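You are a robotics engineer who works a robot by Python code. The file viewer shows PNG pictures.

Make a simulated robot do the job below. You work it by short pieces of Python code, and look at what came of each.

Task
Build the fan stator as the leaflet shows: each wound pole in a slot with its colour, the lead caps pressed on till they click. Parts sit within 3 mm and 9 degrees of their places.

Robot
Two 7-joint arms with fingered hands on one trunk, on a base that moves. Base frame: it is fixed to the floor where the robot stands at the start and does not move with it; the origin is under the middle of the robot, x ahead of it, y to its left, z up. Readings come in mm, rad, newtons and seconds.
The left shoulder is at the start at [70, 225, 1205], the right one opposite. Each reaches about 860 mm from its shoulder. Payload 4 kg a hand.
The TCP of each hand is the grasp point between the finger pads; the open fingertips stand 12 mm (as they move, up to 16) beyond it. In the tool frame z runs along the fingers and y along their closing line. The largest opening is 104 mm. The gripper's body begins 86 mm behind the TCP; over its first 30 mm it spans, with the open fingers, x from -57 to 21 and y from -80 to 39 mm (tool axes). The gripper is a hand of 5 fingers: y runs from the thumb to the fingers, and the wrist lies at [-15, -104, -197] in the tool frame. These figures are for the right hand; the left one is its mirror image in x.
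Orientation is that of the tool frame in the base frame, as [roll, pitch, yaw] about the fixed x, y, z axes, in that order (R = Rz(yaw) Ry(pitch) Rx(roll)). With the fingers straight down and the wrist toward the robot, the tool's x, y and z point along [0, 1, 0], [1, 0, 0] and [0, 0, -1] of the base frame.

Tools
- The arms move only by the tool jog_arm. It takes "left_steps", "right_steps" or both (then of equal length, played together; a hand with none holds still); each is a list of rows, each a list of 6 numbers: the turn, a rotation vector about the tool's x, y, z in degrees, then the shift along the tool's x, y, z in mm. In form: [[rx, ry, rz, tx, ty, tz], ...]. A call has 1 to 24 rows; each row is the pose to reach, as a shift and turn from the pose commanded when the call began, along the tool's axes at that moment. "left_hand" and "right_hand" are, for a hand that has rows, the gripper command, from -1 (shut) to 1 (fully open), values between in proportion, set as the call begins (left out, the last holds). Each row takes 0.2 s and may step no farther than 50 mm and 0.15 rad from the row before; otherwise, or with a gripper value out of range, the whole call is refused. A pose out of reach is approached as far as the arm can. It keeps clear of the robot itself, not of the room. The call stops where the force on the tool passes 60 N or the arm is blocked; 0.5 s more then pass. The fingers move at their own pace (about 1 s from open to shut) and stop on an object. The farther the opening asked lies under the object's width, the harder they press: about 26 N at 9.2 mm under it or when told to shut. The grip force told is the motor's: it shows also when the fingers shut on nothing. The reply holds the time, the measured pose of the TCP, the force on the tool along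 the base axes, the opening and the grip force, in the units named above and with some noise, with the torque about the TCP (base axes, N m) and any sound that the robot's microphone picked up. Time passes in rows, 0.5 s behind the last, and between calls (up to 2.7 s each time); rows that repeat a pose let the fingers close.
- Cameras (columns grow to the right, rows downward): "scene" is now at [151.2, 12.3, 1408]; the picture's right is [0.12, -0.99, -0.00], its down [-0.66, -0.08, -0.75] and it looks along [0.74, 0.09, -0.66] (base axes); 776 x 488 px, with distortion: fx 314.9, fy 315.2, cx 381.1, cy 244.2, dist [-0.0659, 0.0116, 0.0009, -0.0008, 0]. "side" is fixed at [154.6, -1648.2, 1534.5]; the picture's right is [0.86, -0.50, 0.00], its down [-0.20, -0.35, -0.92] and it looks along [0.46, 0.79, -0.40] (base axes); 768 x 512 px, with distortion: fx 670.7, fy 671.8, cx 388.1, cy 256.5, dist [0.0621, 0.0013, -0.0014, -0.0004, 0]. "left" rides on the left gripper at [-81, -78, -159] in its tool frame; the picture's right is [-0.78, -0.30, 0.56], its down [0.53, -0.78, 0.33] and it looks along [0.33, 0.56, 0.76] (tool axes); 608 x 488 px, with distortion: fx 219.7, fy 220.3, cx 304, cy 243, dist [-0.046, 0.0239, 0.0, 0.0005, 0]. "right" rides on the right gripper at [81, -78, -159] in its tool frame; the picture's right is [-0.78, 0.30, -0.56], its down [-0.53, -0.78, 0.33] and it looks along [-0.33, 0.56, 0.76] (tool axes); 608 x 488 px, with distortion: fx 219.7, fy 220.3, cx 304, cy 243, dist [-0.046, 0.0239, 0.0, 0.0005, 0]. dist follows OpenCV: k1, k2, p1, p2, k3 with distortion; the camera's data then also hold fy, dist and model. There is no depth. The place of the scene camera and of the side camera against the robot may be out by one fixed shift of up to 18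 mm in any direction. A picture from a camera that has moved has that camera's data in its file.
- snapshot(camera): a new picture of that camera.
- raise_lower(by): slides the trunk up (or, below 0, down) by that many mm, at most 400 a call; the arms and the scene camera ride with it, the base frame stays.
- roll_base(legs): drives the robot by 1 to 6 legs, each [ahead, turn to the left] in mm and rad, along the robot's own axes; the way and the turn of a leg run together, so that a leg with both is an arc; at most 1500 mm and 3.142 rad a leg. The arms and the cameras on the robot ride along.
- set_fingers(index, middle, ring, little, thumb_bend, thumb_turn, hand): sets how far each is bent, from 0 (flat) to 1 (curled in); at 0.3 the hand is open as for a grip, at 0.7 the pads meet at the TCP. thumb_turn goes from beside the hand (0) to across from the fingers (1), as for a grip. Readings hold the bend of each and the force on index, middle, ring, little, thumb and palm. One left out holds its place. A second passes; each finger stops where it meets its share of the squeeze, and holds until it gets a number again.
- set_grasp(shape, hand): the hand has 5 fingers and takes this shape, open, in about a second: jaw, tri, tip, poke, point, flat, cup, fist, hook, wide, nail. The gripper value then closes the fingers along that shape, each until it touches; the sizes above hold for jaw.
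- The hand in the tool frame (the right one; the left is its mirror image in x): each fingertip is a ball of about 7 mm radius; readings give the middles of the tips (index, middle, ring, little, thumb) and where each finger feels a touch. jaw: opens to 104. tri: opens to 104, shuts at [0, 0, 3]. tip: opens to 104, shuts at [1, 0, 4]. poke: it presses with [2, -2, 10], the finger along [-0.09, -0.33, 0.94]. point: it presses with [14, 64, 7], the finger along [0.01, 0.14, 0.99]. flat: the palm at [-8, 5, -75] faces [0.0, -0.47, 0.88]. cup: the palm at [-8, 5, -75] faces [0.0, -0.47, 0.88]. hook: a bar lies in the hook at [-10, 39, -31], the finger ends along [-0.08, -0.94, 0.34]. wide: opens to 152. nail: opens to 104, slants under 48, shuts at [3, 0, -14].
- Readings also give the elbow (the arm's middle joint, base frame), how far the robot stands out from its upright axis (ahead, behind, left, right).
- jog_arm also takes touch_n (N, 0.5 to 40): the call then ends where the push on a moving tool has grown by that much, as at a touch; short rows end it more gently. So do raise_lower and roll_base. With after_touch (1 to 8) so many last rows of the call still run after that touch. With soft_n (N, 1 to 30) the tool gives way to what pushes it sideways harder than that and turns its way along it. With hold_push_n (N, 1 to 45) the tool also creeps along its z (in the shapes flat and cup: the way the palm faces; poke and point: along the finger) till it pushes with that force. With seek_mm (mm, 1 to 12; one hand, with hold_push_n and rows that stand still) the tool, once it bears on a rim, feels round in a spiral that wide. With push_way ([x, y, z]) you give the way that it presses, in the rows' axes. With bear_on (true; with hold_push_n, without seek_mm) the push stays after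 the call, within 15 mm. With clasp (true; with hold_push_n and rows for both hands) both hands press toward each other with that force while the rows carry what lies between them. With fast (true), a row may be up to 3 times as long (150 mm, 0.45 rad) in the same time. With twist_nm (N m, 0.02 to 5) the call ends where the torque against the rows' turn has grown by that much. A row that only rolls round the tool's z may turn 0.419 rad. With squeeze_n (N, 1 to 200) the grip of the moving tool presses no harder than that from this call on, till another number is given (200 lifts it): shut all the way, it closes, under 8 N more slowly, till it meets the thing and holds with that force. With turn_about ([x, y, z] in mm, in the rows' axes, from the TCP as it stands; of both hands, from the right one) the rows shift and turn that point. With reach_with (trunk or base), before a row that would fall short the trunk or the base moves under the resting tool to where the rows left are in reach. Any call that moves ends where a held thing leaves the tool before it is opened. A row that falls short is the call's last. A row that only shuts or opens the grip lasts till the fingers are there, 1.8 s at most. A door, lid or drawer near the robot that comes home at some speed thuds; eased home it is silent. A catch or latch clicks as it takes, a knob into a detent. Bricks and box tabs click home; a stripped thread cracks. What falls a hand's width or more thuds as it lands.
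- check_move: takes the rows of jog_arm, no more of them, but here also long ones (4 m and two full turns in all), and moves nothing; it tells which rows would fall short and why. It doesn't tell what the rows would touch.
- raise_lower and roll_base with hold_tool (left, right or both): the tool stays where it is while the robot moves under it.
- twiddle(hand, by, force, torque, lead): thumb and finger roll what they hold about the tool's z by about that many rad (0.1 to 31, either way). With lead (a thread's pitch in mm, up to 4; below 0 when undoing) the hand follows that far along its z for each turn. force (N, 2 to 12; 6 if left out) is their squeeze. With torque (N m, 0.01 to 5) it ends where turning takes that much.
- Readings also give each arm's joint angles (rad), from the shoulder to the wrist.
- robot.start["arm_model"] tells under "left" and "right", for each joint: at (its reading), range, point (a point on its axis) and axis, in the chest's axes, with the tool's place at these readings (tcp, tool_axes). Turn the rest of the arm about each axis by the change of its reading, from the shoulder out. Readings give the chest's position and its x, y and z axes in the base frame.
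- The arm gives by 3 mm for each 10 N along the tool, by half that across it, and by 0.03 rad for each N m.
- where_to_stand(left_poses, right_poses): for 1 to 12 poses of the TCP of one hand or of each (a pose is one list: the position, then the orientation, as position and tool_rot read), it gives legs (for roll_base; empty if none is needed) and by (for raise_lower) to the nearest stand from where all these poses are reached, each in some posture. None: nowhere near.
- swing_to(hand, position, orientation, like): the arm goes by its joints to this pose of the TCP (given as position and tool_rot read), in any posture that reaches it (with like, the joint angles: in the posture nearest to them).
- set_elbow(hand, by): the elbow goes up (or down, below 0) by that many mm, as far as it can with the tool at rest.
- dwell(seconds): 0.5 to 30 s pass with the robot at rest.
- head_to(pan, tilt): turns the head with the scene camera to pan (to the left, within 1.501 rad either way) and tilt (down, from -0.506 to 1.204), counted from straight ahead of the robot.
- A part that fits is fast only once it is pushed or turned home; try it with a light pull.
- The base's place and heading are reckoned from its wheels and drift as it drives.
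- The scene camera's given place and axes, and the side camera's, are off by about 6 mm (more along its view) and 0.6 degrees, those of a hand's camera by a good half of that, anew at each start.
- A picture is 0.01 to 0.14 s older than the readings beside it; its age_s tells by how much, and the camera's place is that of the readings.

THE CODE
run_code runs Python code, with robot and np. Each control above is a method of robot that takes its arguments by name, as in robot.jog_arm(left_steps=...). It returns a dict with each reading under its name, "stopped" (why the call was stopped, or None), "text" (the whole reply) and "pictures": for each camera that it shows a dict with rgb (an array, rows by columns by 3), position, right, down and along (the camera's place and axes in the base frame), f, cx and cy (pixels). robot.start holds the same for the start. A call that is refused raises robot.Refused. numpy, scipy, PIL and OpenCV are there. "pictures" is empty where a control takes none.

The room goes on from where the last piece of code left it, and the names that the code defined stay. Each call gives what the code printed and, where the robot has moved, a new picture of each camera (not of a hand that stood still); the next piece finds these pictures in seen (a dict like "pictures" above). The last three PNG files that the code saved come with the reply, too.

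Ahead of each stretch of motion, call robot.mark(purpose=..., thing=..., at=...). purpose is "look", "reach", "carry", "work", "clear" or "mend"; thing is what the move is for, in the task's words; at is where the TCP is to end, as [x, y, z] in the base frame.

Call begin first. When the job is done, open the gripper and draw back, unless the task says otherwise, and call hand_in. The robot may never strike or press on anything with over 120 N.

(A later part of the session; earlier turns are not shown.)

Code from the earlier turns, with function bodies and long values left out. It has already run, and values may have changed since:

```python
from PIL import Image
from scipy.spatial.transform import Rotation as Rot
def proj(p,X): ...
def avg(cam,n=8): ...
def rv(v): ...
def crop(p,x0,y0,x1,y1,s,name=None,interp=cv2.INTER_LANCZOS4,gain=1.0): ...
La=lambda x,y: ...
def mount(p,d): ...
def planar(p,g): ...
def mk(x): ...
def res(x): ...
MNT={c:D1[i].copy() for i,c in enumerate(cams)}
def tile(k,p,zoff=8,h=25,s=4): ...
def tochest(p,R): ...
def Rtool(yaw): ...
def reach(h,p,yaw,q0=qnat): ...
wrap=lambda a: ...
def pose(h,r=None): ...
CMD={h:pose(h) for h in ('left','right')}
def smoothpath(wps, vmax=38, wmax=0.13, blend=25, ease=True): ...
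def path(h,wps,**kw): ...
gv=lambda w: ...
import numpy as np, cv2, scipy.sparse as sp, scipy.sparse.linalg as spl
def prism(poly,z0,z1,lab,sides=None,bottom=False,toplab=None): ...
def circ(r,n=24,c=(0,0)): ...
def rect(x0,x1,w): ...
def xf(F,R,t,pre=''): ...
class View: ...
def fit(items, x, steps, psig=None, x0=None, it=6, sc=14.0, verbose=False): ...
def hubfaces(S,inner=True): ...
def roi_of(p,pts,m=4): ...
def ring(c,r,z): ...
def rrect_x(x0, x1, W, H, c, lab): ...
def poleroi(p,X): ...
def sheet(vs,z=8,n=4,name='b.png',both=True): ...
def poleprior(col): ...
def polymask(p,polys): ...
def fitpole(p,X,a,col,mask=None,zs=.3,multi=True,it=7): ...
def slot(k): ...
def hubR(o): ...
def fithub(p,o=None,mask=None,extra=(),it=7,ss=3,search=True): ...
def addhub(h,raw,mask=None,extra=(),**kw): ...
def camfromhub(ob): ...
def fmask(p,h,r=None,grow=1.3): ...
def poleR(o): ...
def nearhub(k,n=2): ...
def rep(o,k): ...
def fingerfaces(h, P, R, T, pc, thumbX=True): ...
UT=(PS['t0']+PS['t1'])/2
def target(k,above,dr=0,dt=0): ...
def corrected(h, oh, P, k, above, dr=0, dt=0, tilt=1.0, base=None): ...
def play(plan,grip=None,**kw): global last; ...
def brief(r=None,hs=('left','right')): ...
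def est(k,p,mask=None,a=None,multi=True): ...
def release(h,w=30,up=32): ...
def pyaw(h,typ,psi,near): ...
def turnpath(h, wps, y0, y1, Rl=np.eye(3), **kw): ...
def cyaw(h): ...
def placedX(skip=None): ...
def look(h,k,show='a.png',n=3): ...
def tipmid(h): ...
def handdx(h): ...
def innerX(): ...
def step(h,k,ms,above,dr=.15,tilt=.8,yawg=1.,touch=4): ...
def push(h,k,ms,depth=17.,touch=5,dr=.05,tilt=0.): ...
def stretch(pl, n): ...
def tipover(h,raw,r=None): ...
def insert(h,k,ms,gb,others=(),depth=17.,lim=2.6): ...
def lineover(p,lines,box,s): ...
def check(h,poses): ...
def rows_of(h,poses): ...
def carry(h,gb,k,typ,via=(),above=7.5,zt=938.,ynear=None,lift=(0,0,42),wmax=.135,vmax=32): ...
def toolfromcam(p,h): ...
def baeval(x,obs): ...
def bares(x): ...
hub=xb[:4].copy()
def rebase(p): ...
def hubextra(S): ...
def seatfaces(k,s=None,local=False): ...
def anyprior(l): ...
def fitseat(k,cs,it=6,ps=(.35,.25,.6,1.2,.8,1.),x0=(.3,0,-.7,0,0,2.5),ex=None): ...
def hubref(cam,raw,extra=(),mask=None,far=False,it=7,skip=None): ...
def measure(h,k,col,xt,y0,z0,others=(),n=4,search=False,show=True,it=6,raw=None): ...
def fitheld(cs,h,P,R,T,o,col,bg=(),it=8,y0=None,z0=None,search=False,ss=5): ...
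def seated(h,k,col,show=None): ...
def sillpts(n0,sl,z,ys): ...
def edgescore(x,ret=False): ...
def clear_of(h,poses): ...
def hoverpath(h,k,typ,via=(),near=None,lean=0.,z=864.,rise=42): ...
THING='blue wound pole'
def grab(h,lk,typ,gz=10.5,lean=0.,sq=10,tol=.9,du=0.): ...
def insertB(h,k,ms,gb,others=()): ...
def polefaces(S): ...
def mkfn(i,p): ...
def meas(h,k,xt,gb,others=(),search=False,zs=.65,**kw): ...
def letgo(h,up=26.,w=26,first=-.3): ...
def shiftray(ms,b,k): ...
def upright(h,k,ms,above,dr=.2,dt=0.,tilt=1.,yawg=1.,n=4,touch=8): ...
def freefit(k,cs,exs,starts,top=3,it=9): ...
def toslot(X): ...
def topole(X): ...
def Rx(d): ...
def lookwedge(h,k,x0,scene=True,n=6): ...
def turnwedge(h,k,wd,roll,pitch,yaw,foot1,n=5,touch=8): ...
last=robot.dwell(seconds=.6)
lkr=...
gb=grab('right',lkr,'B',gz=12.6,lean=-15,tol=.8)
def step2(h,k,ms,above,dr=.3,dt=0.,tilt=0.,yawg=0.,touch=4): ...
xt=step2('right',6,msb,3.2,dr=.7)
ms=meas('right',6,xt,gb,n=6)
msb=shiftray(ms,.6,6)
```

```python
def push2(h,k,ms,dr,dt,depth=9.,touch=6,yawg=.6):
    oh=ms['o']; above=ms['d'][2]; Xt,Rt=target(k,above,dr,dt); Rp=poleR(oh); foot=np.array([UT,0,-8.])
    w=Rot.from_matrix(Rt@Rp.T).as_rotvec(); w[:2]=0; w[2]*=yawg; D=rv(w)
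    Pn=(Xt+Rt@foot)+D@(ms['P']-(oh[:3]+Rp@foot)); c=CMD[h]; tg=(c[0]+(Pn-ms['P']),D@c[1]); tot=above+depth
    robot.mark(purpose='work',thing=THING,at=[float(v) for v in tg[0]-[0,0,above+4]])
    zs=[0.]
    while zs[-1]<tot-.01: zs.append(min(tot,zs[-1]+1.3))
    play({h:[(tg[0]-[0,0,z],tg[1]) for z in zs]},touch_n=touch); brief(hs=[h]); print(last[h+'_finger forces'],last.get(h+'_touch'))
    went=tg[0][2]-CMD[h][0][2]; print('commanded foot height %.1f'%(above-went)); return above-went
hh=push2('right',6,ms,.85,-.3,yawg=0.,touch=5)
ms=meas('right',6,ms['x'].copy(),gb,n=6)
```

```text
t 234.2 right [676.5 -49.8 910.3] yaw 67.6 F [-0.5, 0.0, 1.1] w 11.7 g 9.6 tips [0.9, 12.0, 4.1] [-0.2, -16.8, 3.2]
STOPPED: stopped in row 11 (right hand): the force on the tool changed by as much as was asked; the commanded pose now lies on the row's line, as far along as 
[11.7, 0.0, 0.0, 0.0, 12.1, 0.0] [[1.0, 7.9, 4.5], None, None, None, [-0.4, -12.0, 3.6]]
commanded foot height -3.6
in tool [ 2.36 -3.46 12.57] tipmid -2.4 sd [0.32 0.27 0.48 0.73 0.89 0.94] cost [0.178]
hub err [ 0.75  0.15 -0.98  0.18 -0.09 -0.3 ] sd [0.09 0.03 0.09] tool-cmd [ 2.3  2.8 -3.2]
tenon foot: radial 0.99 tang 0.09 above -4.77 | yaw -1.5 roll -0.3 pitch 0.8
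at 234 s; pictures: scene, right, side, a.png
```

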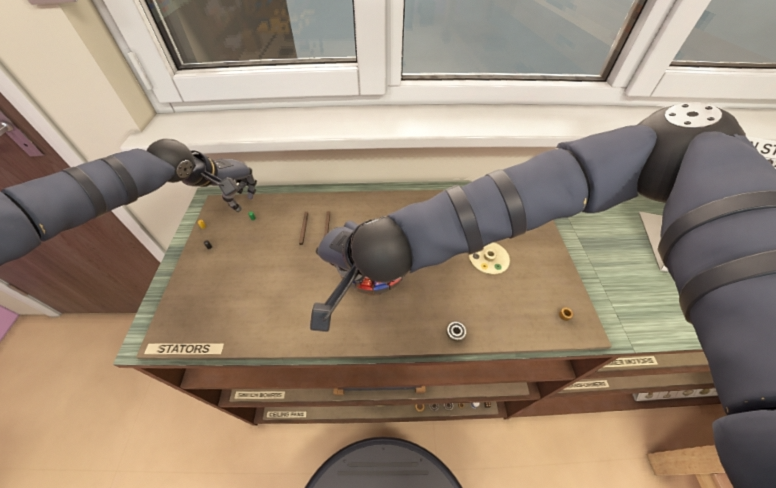

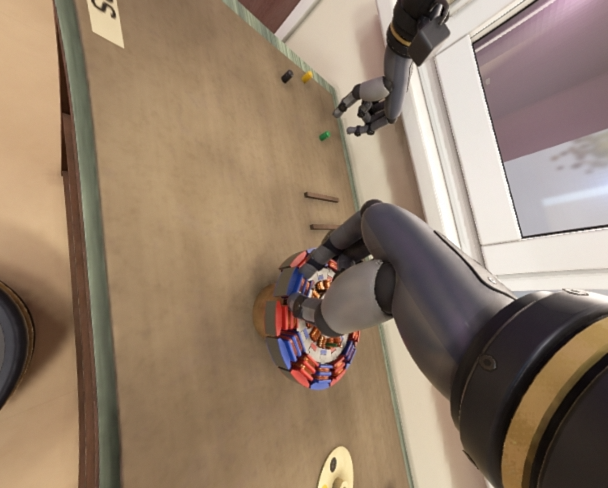

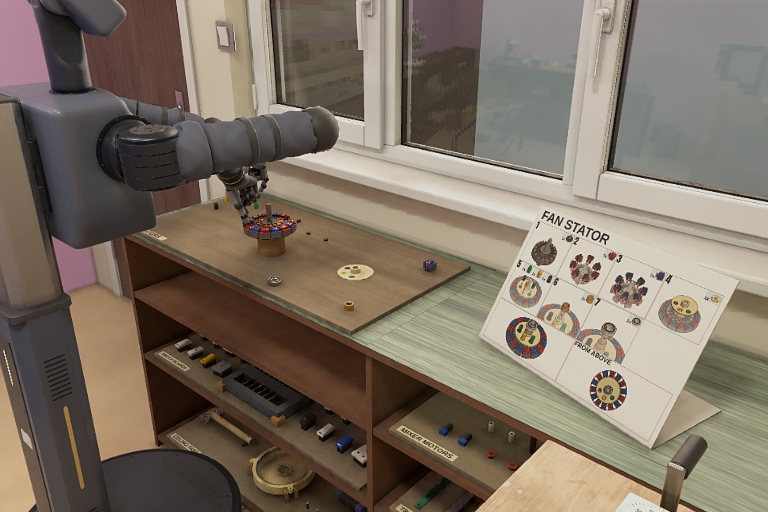

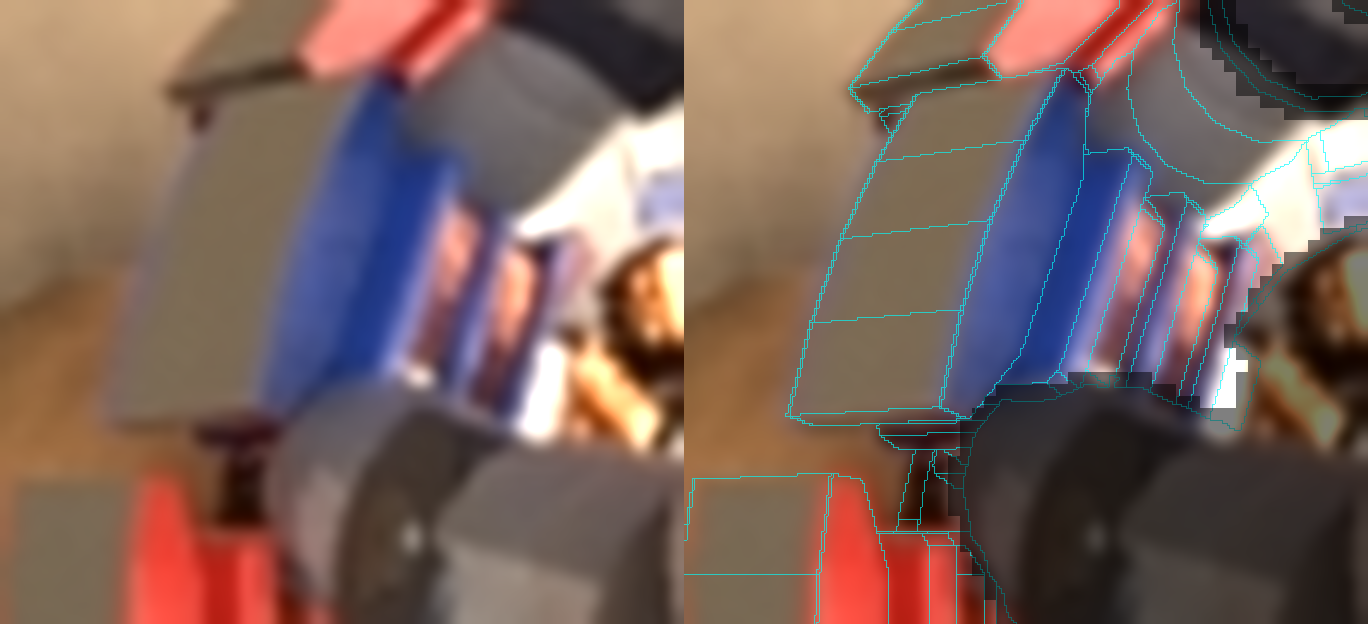

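```python
letgo('right'); s,C6=seated('right',6,'B',show='a.png')
if s[2]<2.5:
    pl=hoverpath('right','B5','A',via=[(678,-72,958),(690,-125,958),(720,-175,952),(860,-290,925)],near=24,lean=0,z=866.,rise=36)
    if pl:
        robot.mark(purpose='reach',thing=THING,at=[float(v) for v in pl[-1][0]])
        play({'right':pl},{'right':gv(34)}); brief(hs=['right'])
        lkr=look('right','B5',show='b.png')
```

```text
t 236.4 right [677.3 -49.2 937. ] yaw 67.5 F [1.1, 0.1, -1.3] w 27.2 g 0.1 tips [0.2, 19.8, 4.1] [0.3, -21.2, 3.3]
hub err [ 1.41 -0.65  0.43] scan 0.30000000000000004
seat 6 [ 0.45 -0.31 -0.   -0.47 -0.32  1.32] [0.28]
  clearance sill, shaft (43.5, 47.8)
right B5 yaw 24 15 every row is in reach
t 239.9 right [1027.4 -382.9  864.1] yaw 23.8 F [0.3, -1.0, -0.3] w 33.9 g 0.1 tips [0.1, 23.7, 4.3] [0.4, -25.3, 2.6]
B5 was [1025.  -383.5  825.1  -66. ] now [1025.6  -384.15  825.14  -66.64] cost 0.045 tool [1027.1 -383.5  862. ]
at 240 s; pictures: scene, right, side, a.png, b.png
```

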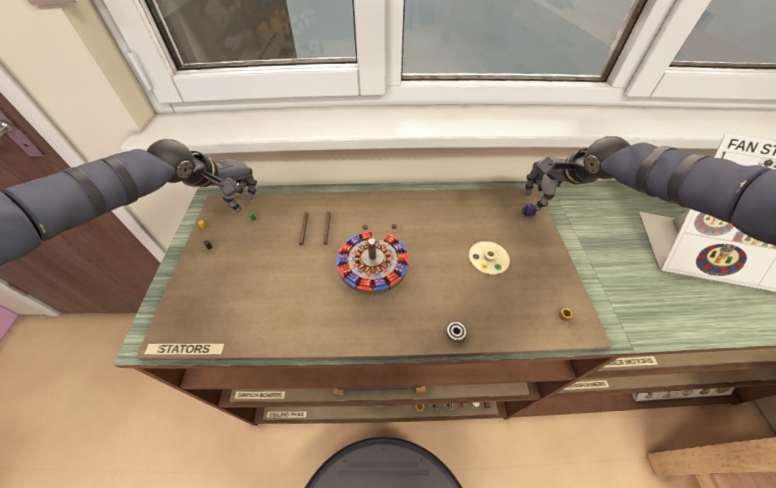

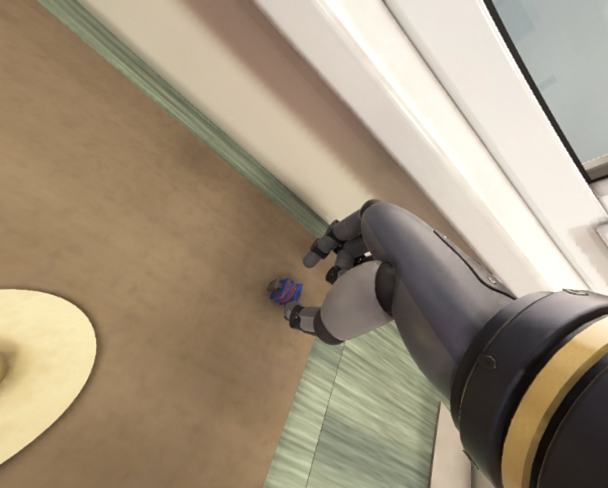

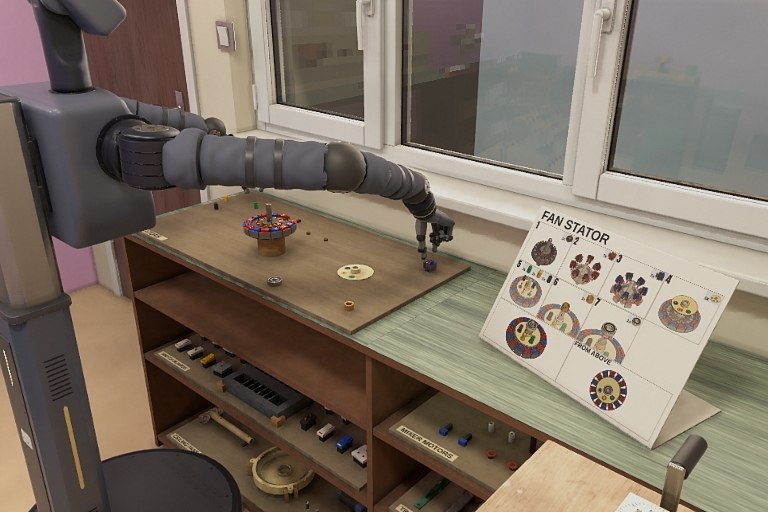

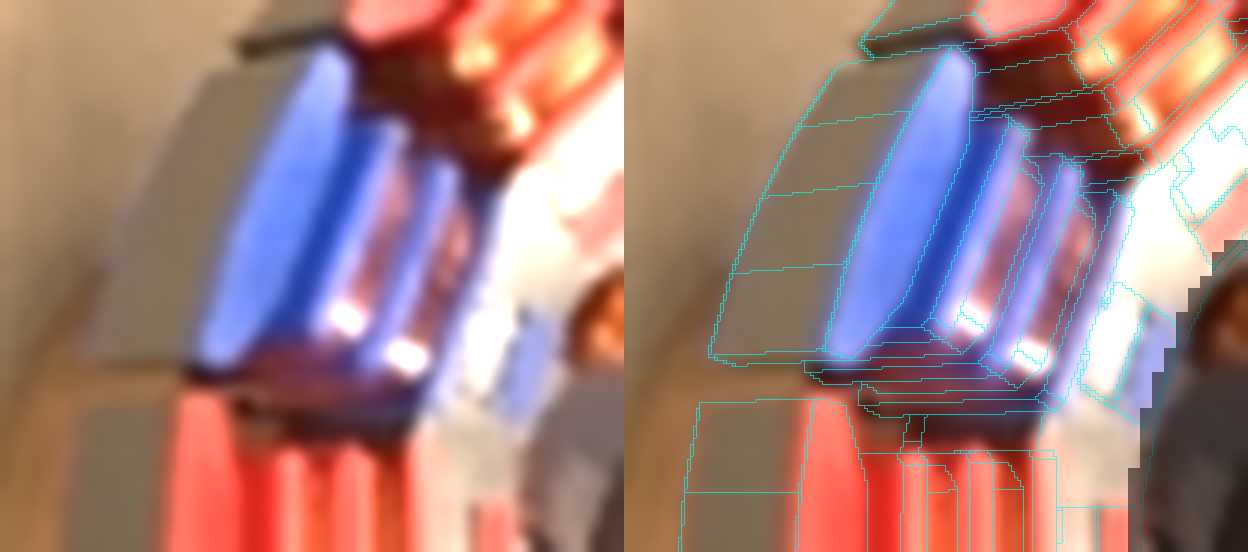

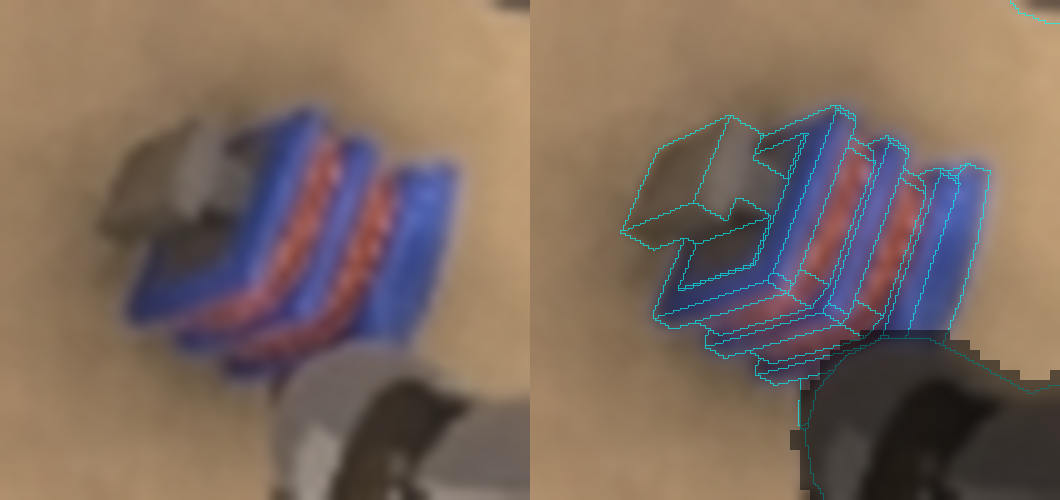

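```python
pB5=lkr['p']; sceneB=avg('scene',10)
gb=grab('right',lkr,'A',gz=12.6,lean=0,tol=.8)
print(gb, last['right_finger forces'],last.get('right_touch'))
if gb and 11.6<gb['gz']<13.4:
    xt=carry('right',gb,0,'A',via=[(900,-250,925)],lift=(-8,3,42),ynear=95,above=11,zt=945,vmax=36)
    if xt is not None:
        ms=meas('right',0,xt,gb,search=True,n=6)
```

```text
before closing: pinch point off by [ 0.39 -0.34  0.71] cost 0.057
t 242.6 right [1025.2 -384.7  838.6] yaw 23.3 F [0.3, 0.5, -0.2] w 16.9 g 9.8 tips [-0.7, 13.8, 4.1] [-0.4, -14.5, 2.2]
{'rel': array([ 0.76386559,  0.00127631, 11.89164007]), 'psi': np.float64(-66.641848510077), 'R': array([[-0.3994148 ,  0.91677018, -0.00051268],
       [ 0.9167373 ,  0.3994051 ,  0.00826432],
       [ 0.00778125,  0.0028309 , -0.99996572]]), 'y': np.float64(23.3598313706404), 'lean': 0, 'gz': np.float64(11.89495438992933)} [8.4, 0.0, 0.0, 0.1, 8.4, 0.1] [[0.4, 9.4, 4.6], None, None, None, [0.2, -9.4, 2.0]]
  clearance sill, shaft (47.8, 53.1)
14 rows
t 245.9 right [786.9 -66.5 922.6] yaw 93.4 F [0.6, 0.0, -0.5] w 16.9 g 9.9 tips [-0.7, 13.8, 4.1] [-0.4, -14.5, 2.2]
in tool [ 1.08 -1.23 11.56] tipmid -0.3 sd [0.27 0.26 0.5  0.78 1.05 0.6 ] cost [0.298]
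hub err [ 0.7   0.01 -0.22 -0.01  0.35 -0.11] sd [0.02 0.02 0.05] tool-cmd [ 1.7  0.5 -4.3]
tenon foot: radial 2.23 tang 0.56 above 8.23 | yaw -0.9 roll -0.1 pitch 0.6
at 246 s; pictures: scene, right, side, a.png
```

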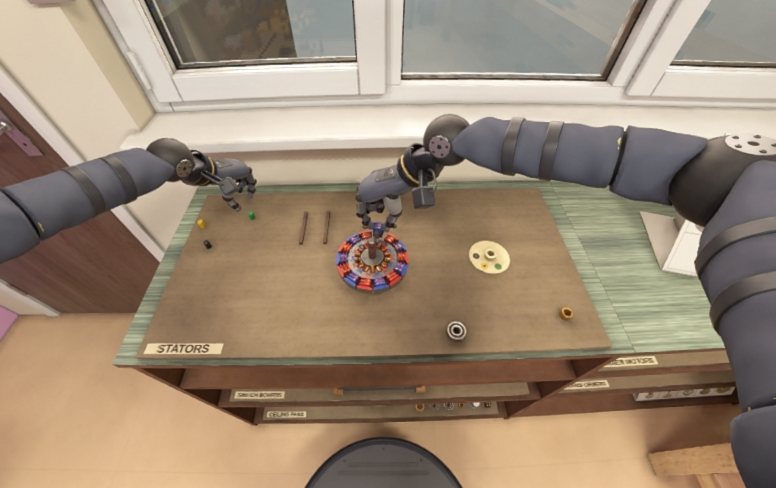

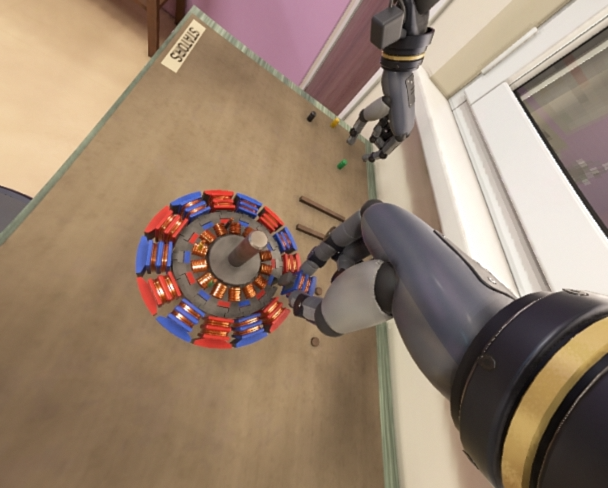

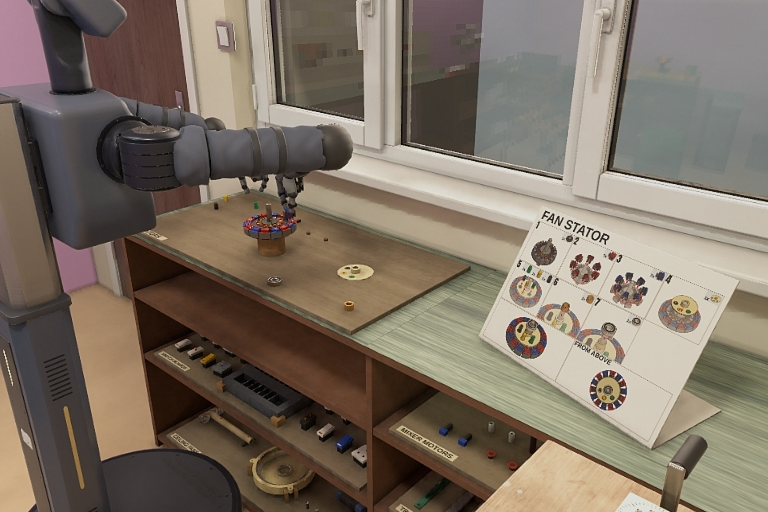

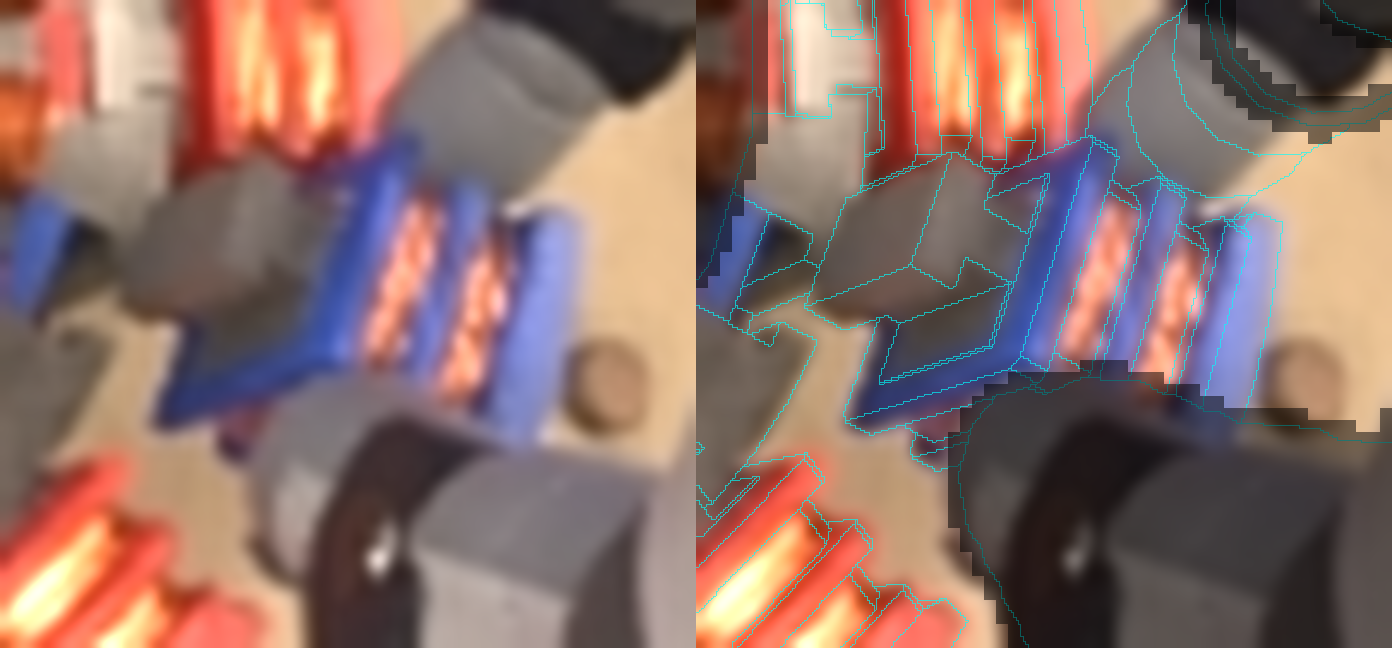

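```python
ms=meas('right',0,ms['x'].copy(),gb,n=12,others=('scene',),show=False); CT1=ms['C']
xt=step2('right',0,ms,2.6,dr=.4)
ms=meas('right',0,xt,gb,n=10,others=('scene',)); CT2=ms['C']; Image.fromarray(np.hstack(ms['vv'][1].show(16,1.5))).save('b.png')
```

```text
in tool [ 0.91 -1.05 12.01] tipmid -0.3 sd [0.24 0.22 0.42 0.75 0.94 0.58] cost [0.293, 0.33]
hub err [ 0.7   0.01 -0.21 -0.01  0.34 -0.11] sd [0.02 0.02 0.05] tool-cmd [ 1.7  0.4 -4.3]
tenon foot: radial 2.39 tang 0.75 above 7.79 | yaw -0.7 roll 0.3 pitch 0.7
t 246.9 right [785.9 -65.  917.5] yaw 93.4 F [-0.7, -0.2, -0.4] w 16.9 g 9.6 tips [-0.7, 13.8, 4.1] [-0.4, -14.5, 2.2]
in tool [ 0.76 -0.96 12.28] tipmid -0.3 sd [0.25 0.23 0.42 0.73 0.92 0.62] cost [0.284, 0.286]
hub err [ 1.19 -0.66 -0.66  0.07  0.29 -0.06] sd [0.02 0.02 0.05] tool-cmd [ 2.2  2.6 -3.4]
tenon foot: radial 1.20 tang 2.27 above 3.20 | yaw -0.9 roll 0.2 pitch 0.7
at 247 s; pictures: scene, right, side, a.png, b.png
```

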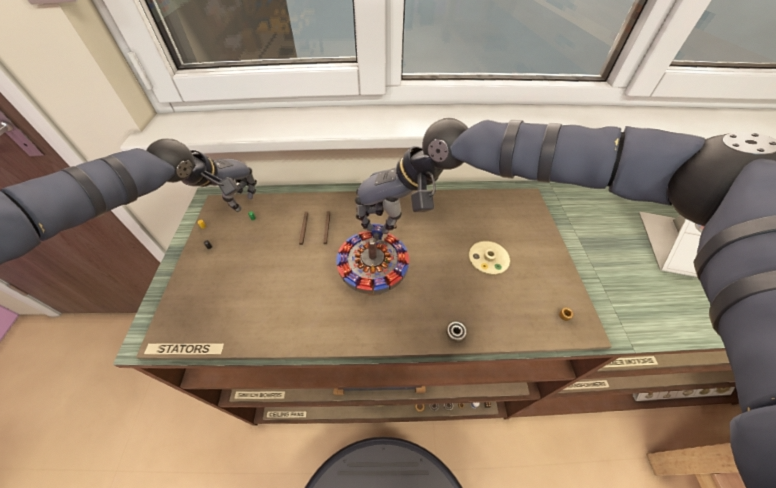

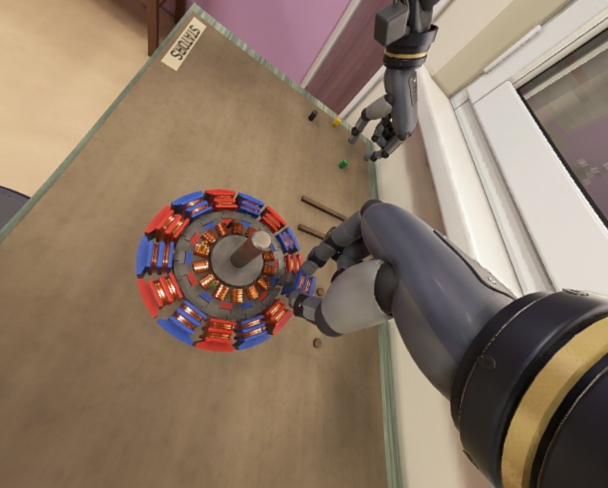

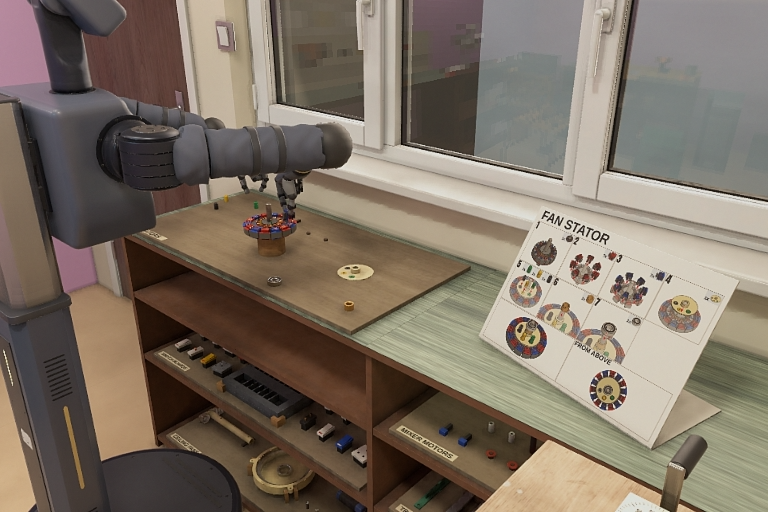

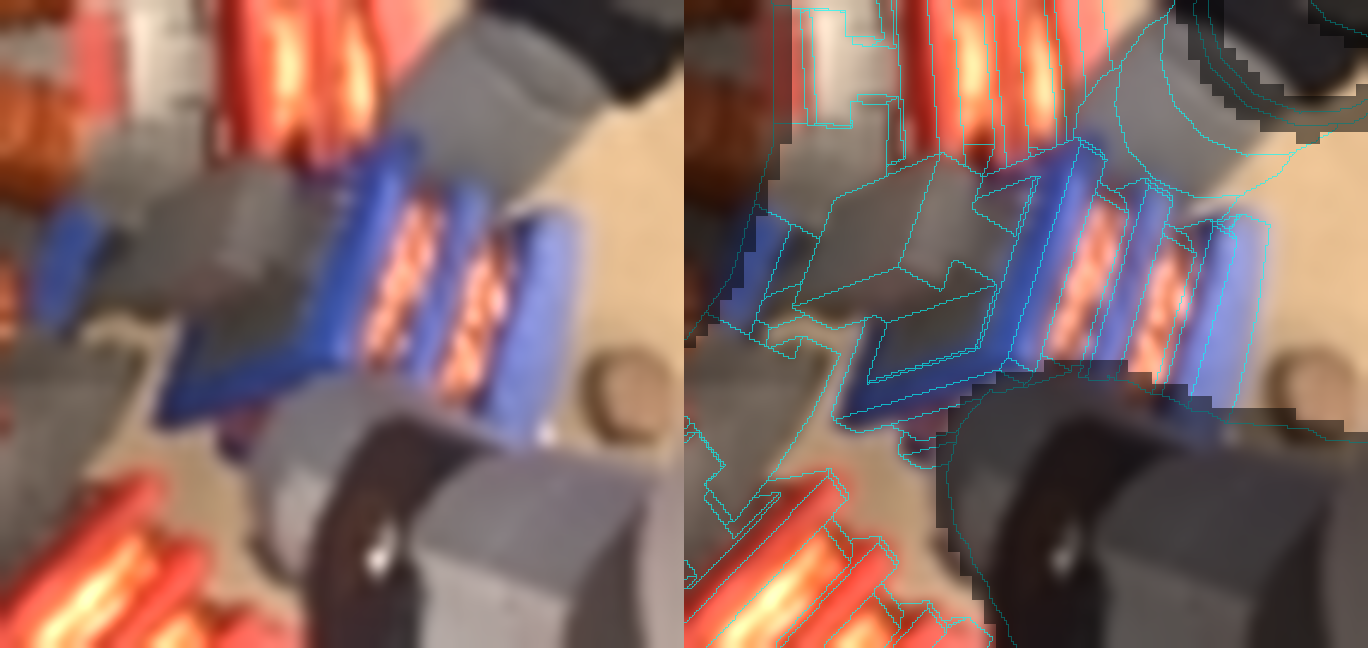

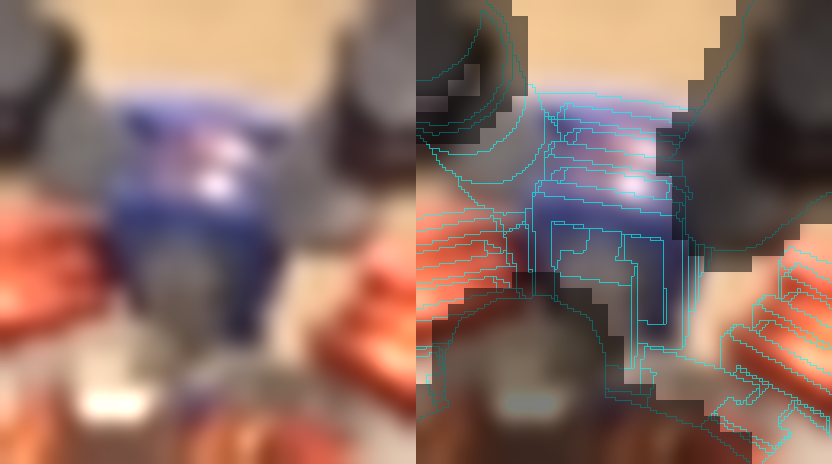

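```python
xt=step2('right',0,ms,2.3,dr=.3,dt=.2)
ms=meas('right',0,xt,gb,n=8,others=('scene',)); CT3=ms['C']
```

```text
t 247.5 right [784.7 -67.  917. ] yaw 93.2 F [0.1, -0.8, -0.7] w 16.9 g 10.5 tips [-0.7, 13.8, 4.1] [-0.4, -14.5, 2.2]
in tool [ 0.79 -1.02 12.14] tipmid -0.3 sd [0.25 0.23 0.43 0.78 0.92 0.67] cost [0.322, 0.292]
hub err [ 1.27 -0.15 -1.86  0.01  0.26 -0.05] sd [0.02 0.02 0.06] tool-cmd [ 2.4  1.9 -3.3]
tenon foot: radial 0.46 tang -0.67 above 2.55 | yaw -0.8 roll -0.0 pitch 0.6
at 248 s; pictures: scene, side, a.png
```

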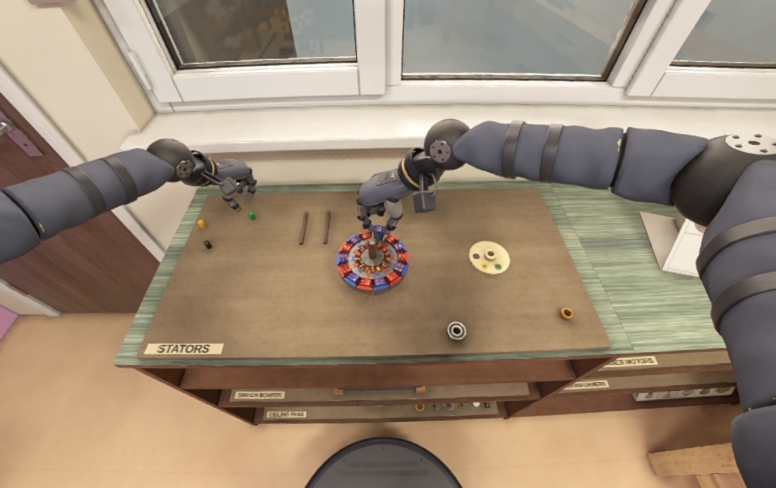

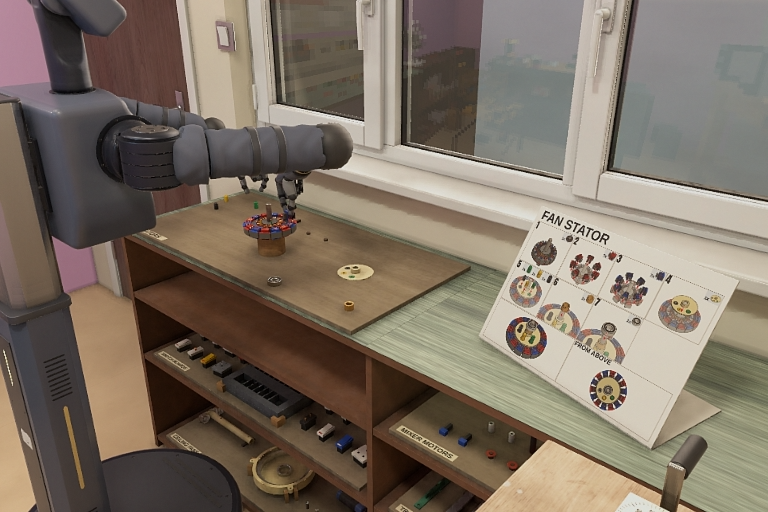

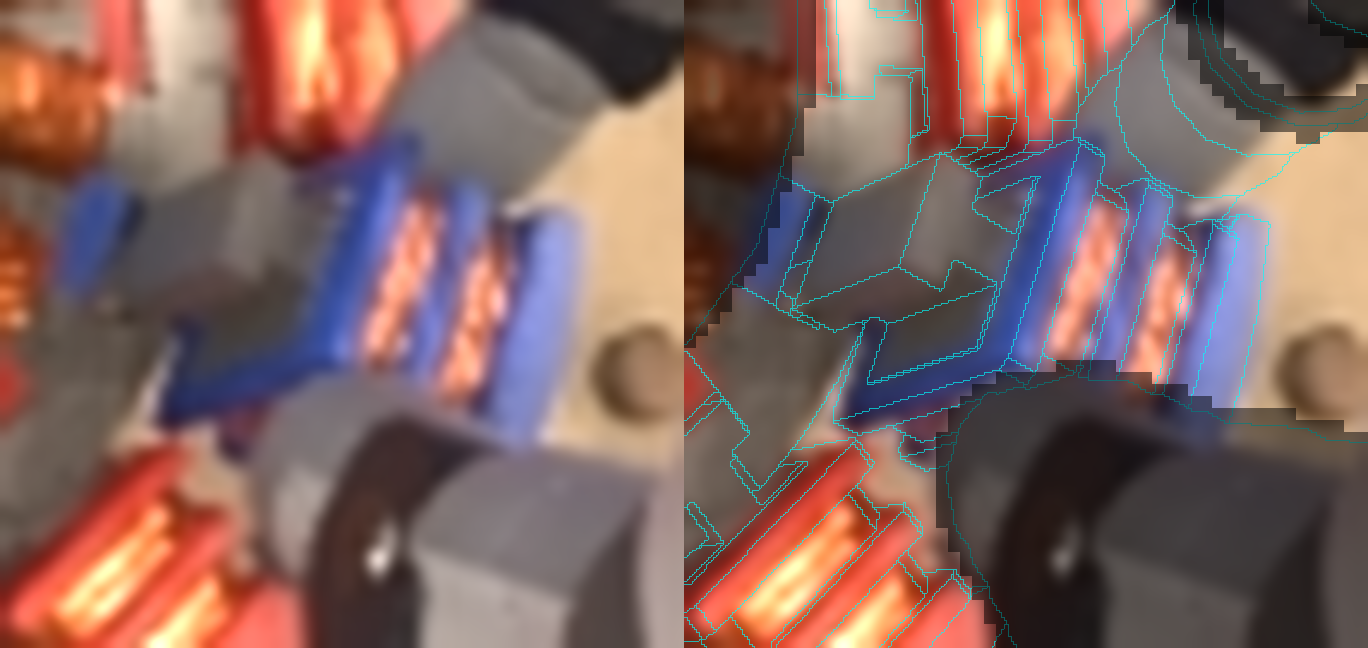

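```python
hh=push2('right',0,ms,.3,-.3,yawg=0.,touch=4.5)
ms=meas('right',0,ms['x'].copy(),gb,n=8,others=('scene',)); CT4=ms['C']
```

```text
t 249.8 right [784.1 -66.7 911. ] yaw 93.4 F [0.5, 0.0, 0.5] w 15.5 g 9.6 tips [-0.7, 13.8, 4.1] [-0.4, -15.0, 2.2]
STOPPED: stopped in row 9 (right hand): the force on the tool changed by as much as was asked; the commanded pose now lies on the row's line, as far along as t
[9.0, 0.0, 0.0, 0.0, 9.3, 0.1] [[0.6, 9.4, 3.5], None, None, None, [1.2, -9.7, 3.8]]
commanded foot height -3.6
in tool [ 1.24 -1.46 12.38] tipmid -0.6 sd [0.26 0.24 0.4  0.76 1.04 0.8 ] cost [0.346, 0.312]
hub err [ 0.51 -0.47 -1.31  0.05  0.29 -0.04] sd [0.02 0.02 0.05] tool-cmd [ 2.   2.2 -2.8]
tenon foot: radial -0.71 tang -0.02 above -3.07 | yaw -1.9 roll 0.9 pitch 1.8
at 250 s; pictures: scene, right, side, a.png
```

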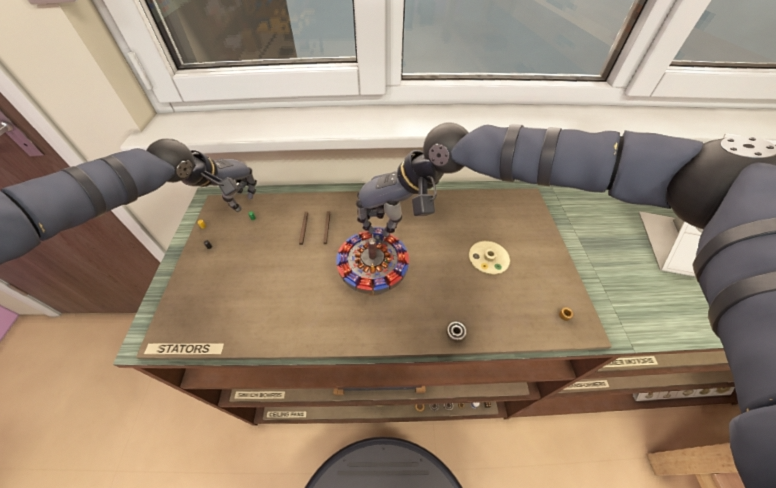

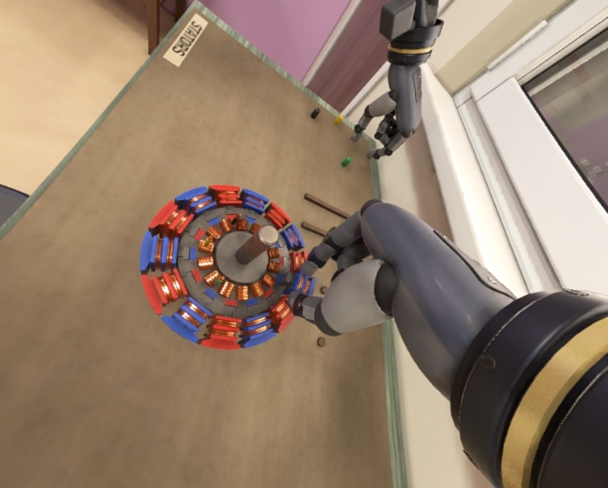

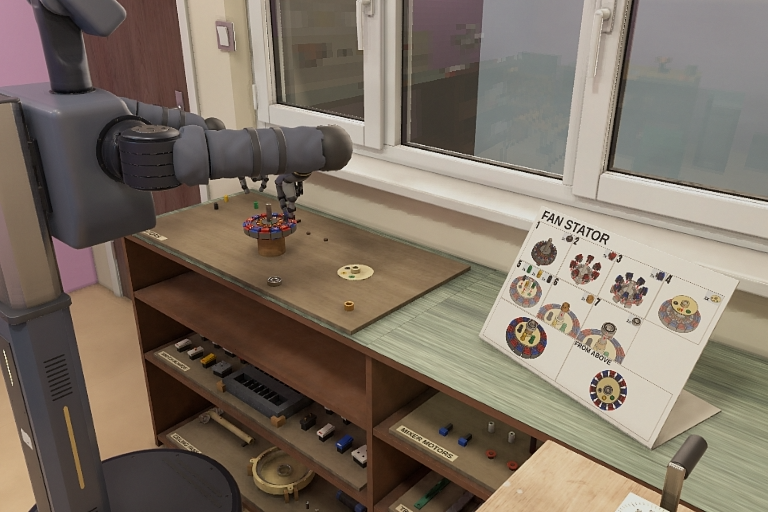

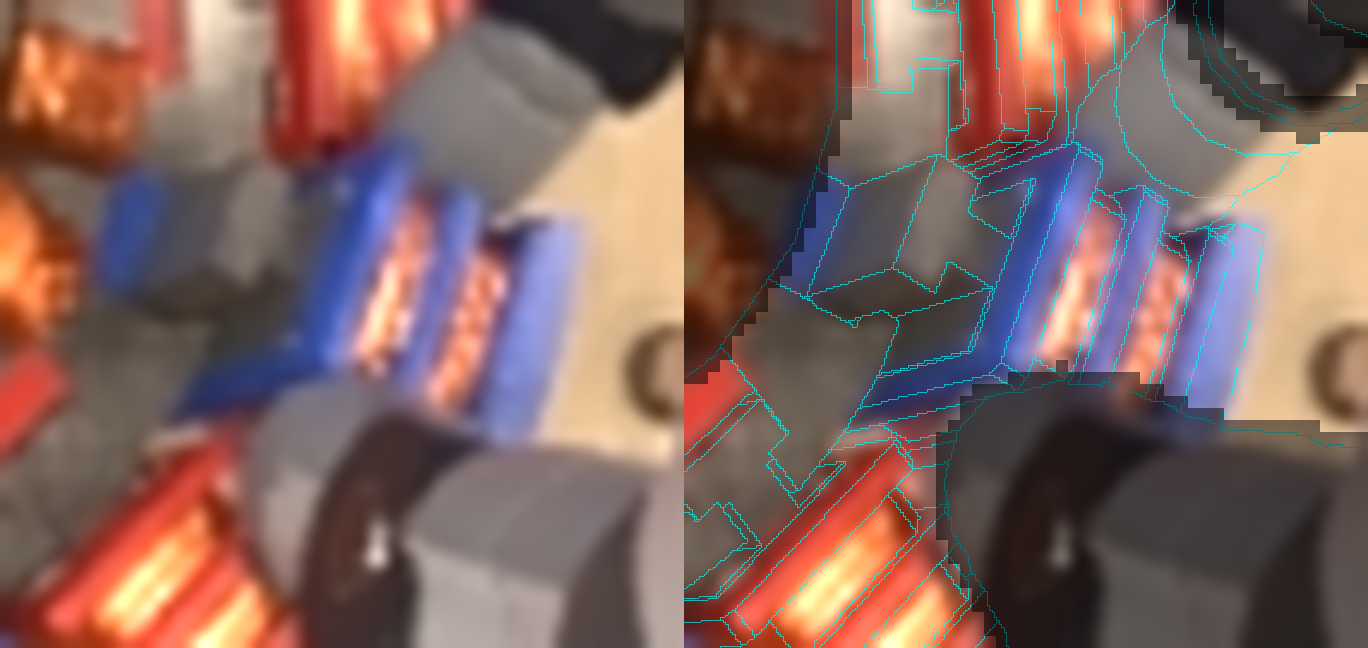

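```python
letgo('right'); s,C0=seated('right',0,'B',show='a.png')
raw=avg('right',14); p=mount(raw,MNT['right']); P,R=toolfromcam(p,'right'); T=last['right_fingertips']
CT5=hubref('right',raw,fingerfaces('right',P,R,T,p['position']))[0]
uv=proj(CT5,hub[:3])[0].astype(int); crop(CT5,uv[0]-90,uv[1]-85,uv[0]+90,uv[1]+85,6,'b.png',gain=1.2)
```

```text
t 251.9 right [786.6 -67.4 934.7] yaw 93.4 F [-0.3, 0.2, -0.1] w 27.8 g 0.0 tips [-0.2, 19.6, 2.5] [-0.1, -21.0, 2.6]
hub err [ 1.45  0.19 -0.91] scan -0.7
seat 0 [ 0.33 -0.04 -0.64  0.33  0.22  2.56] [0.23]
at 252 s; pictures: scene, right, side, a.png, b.png
```

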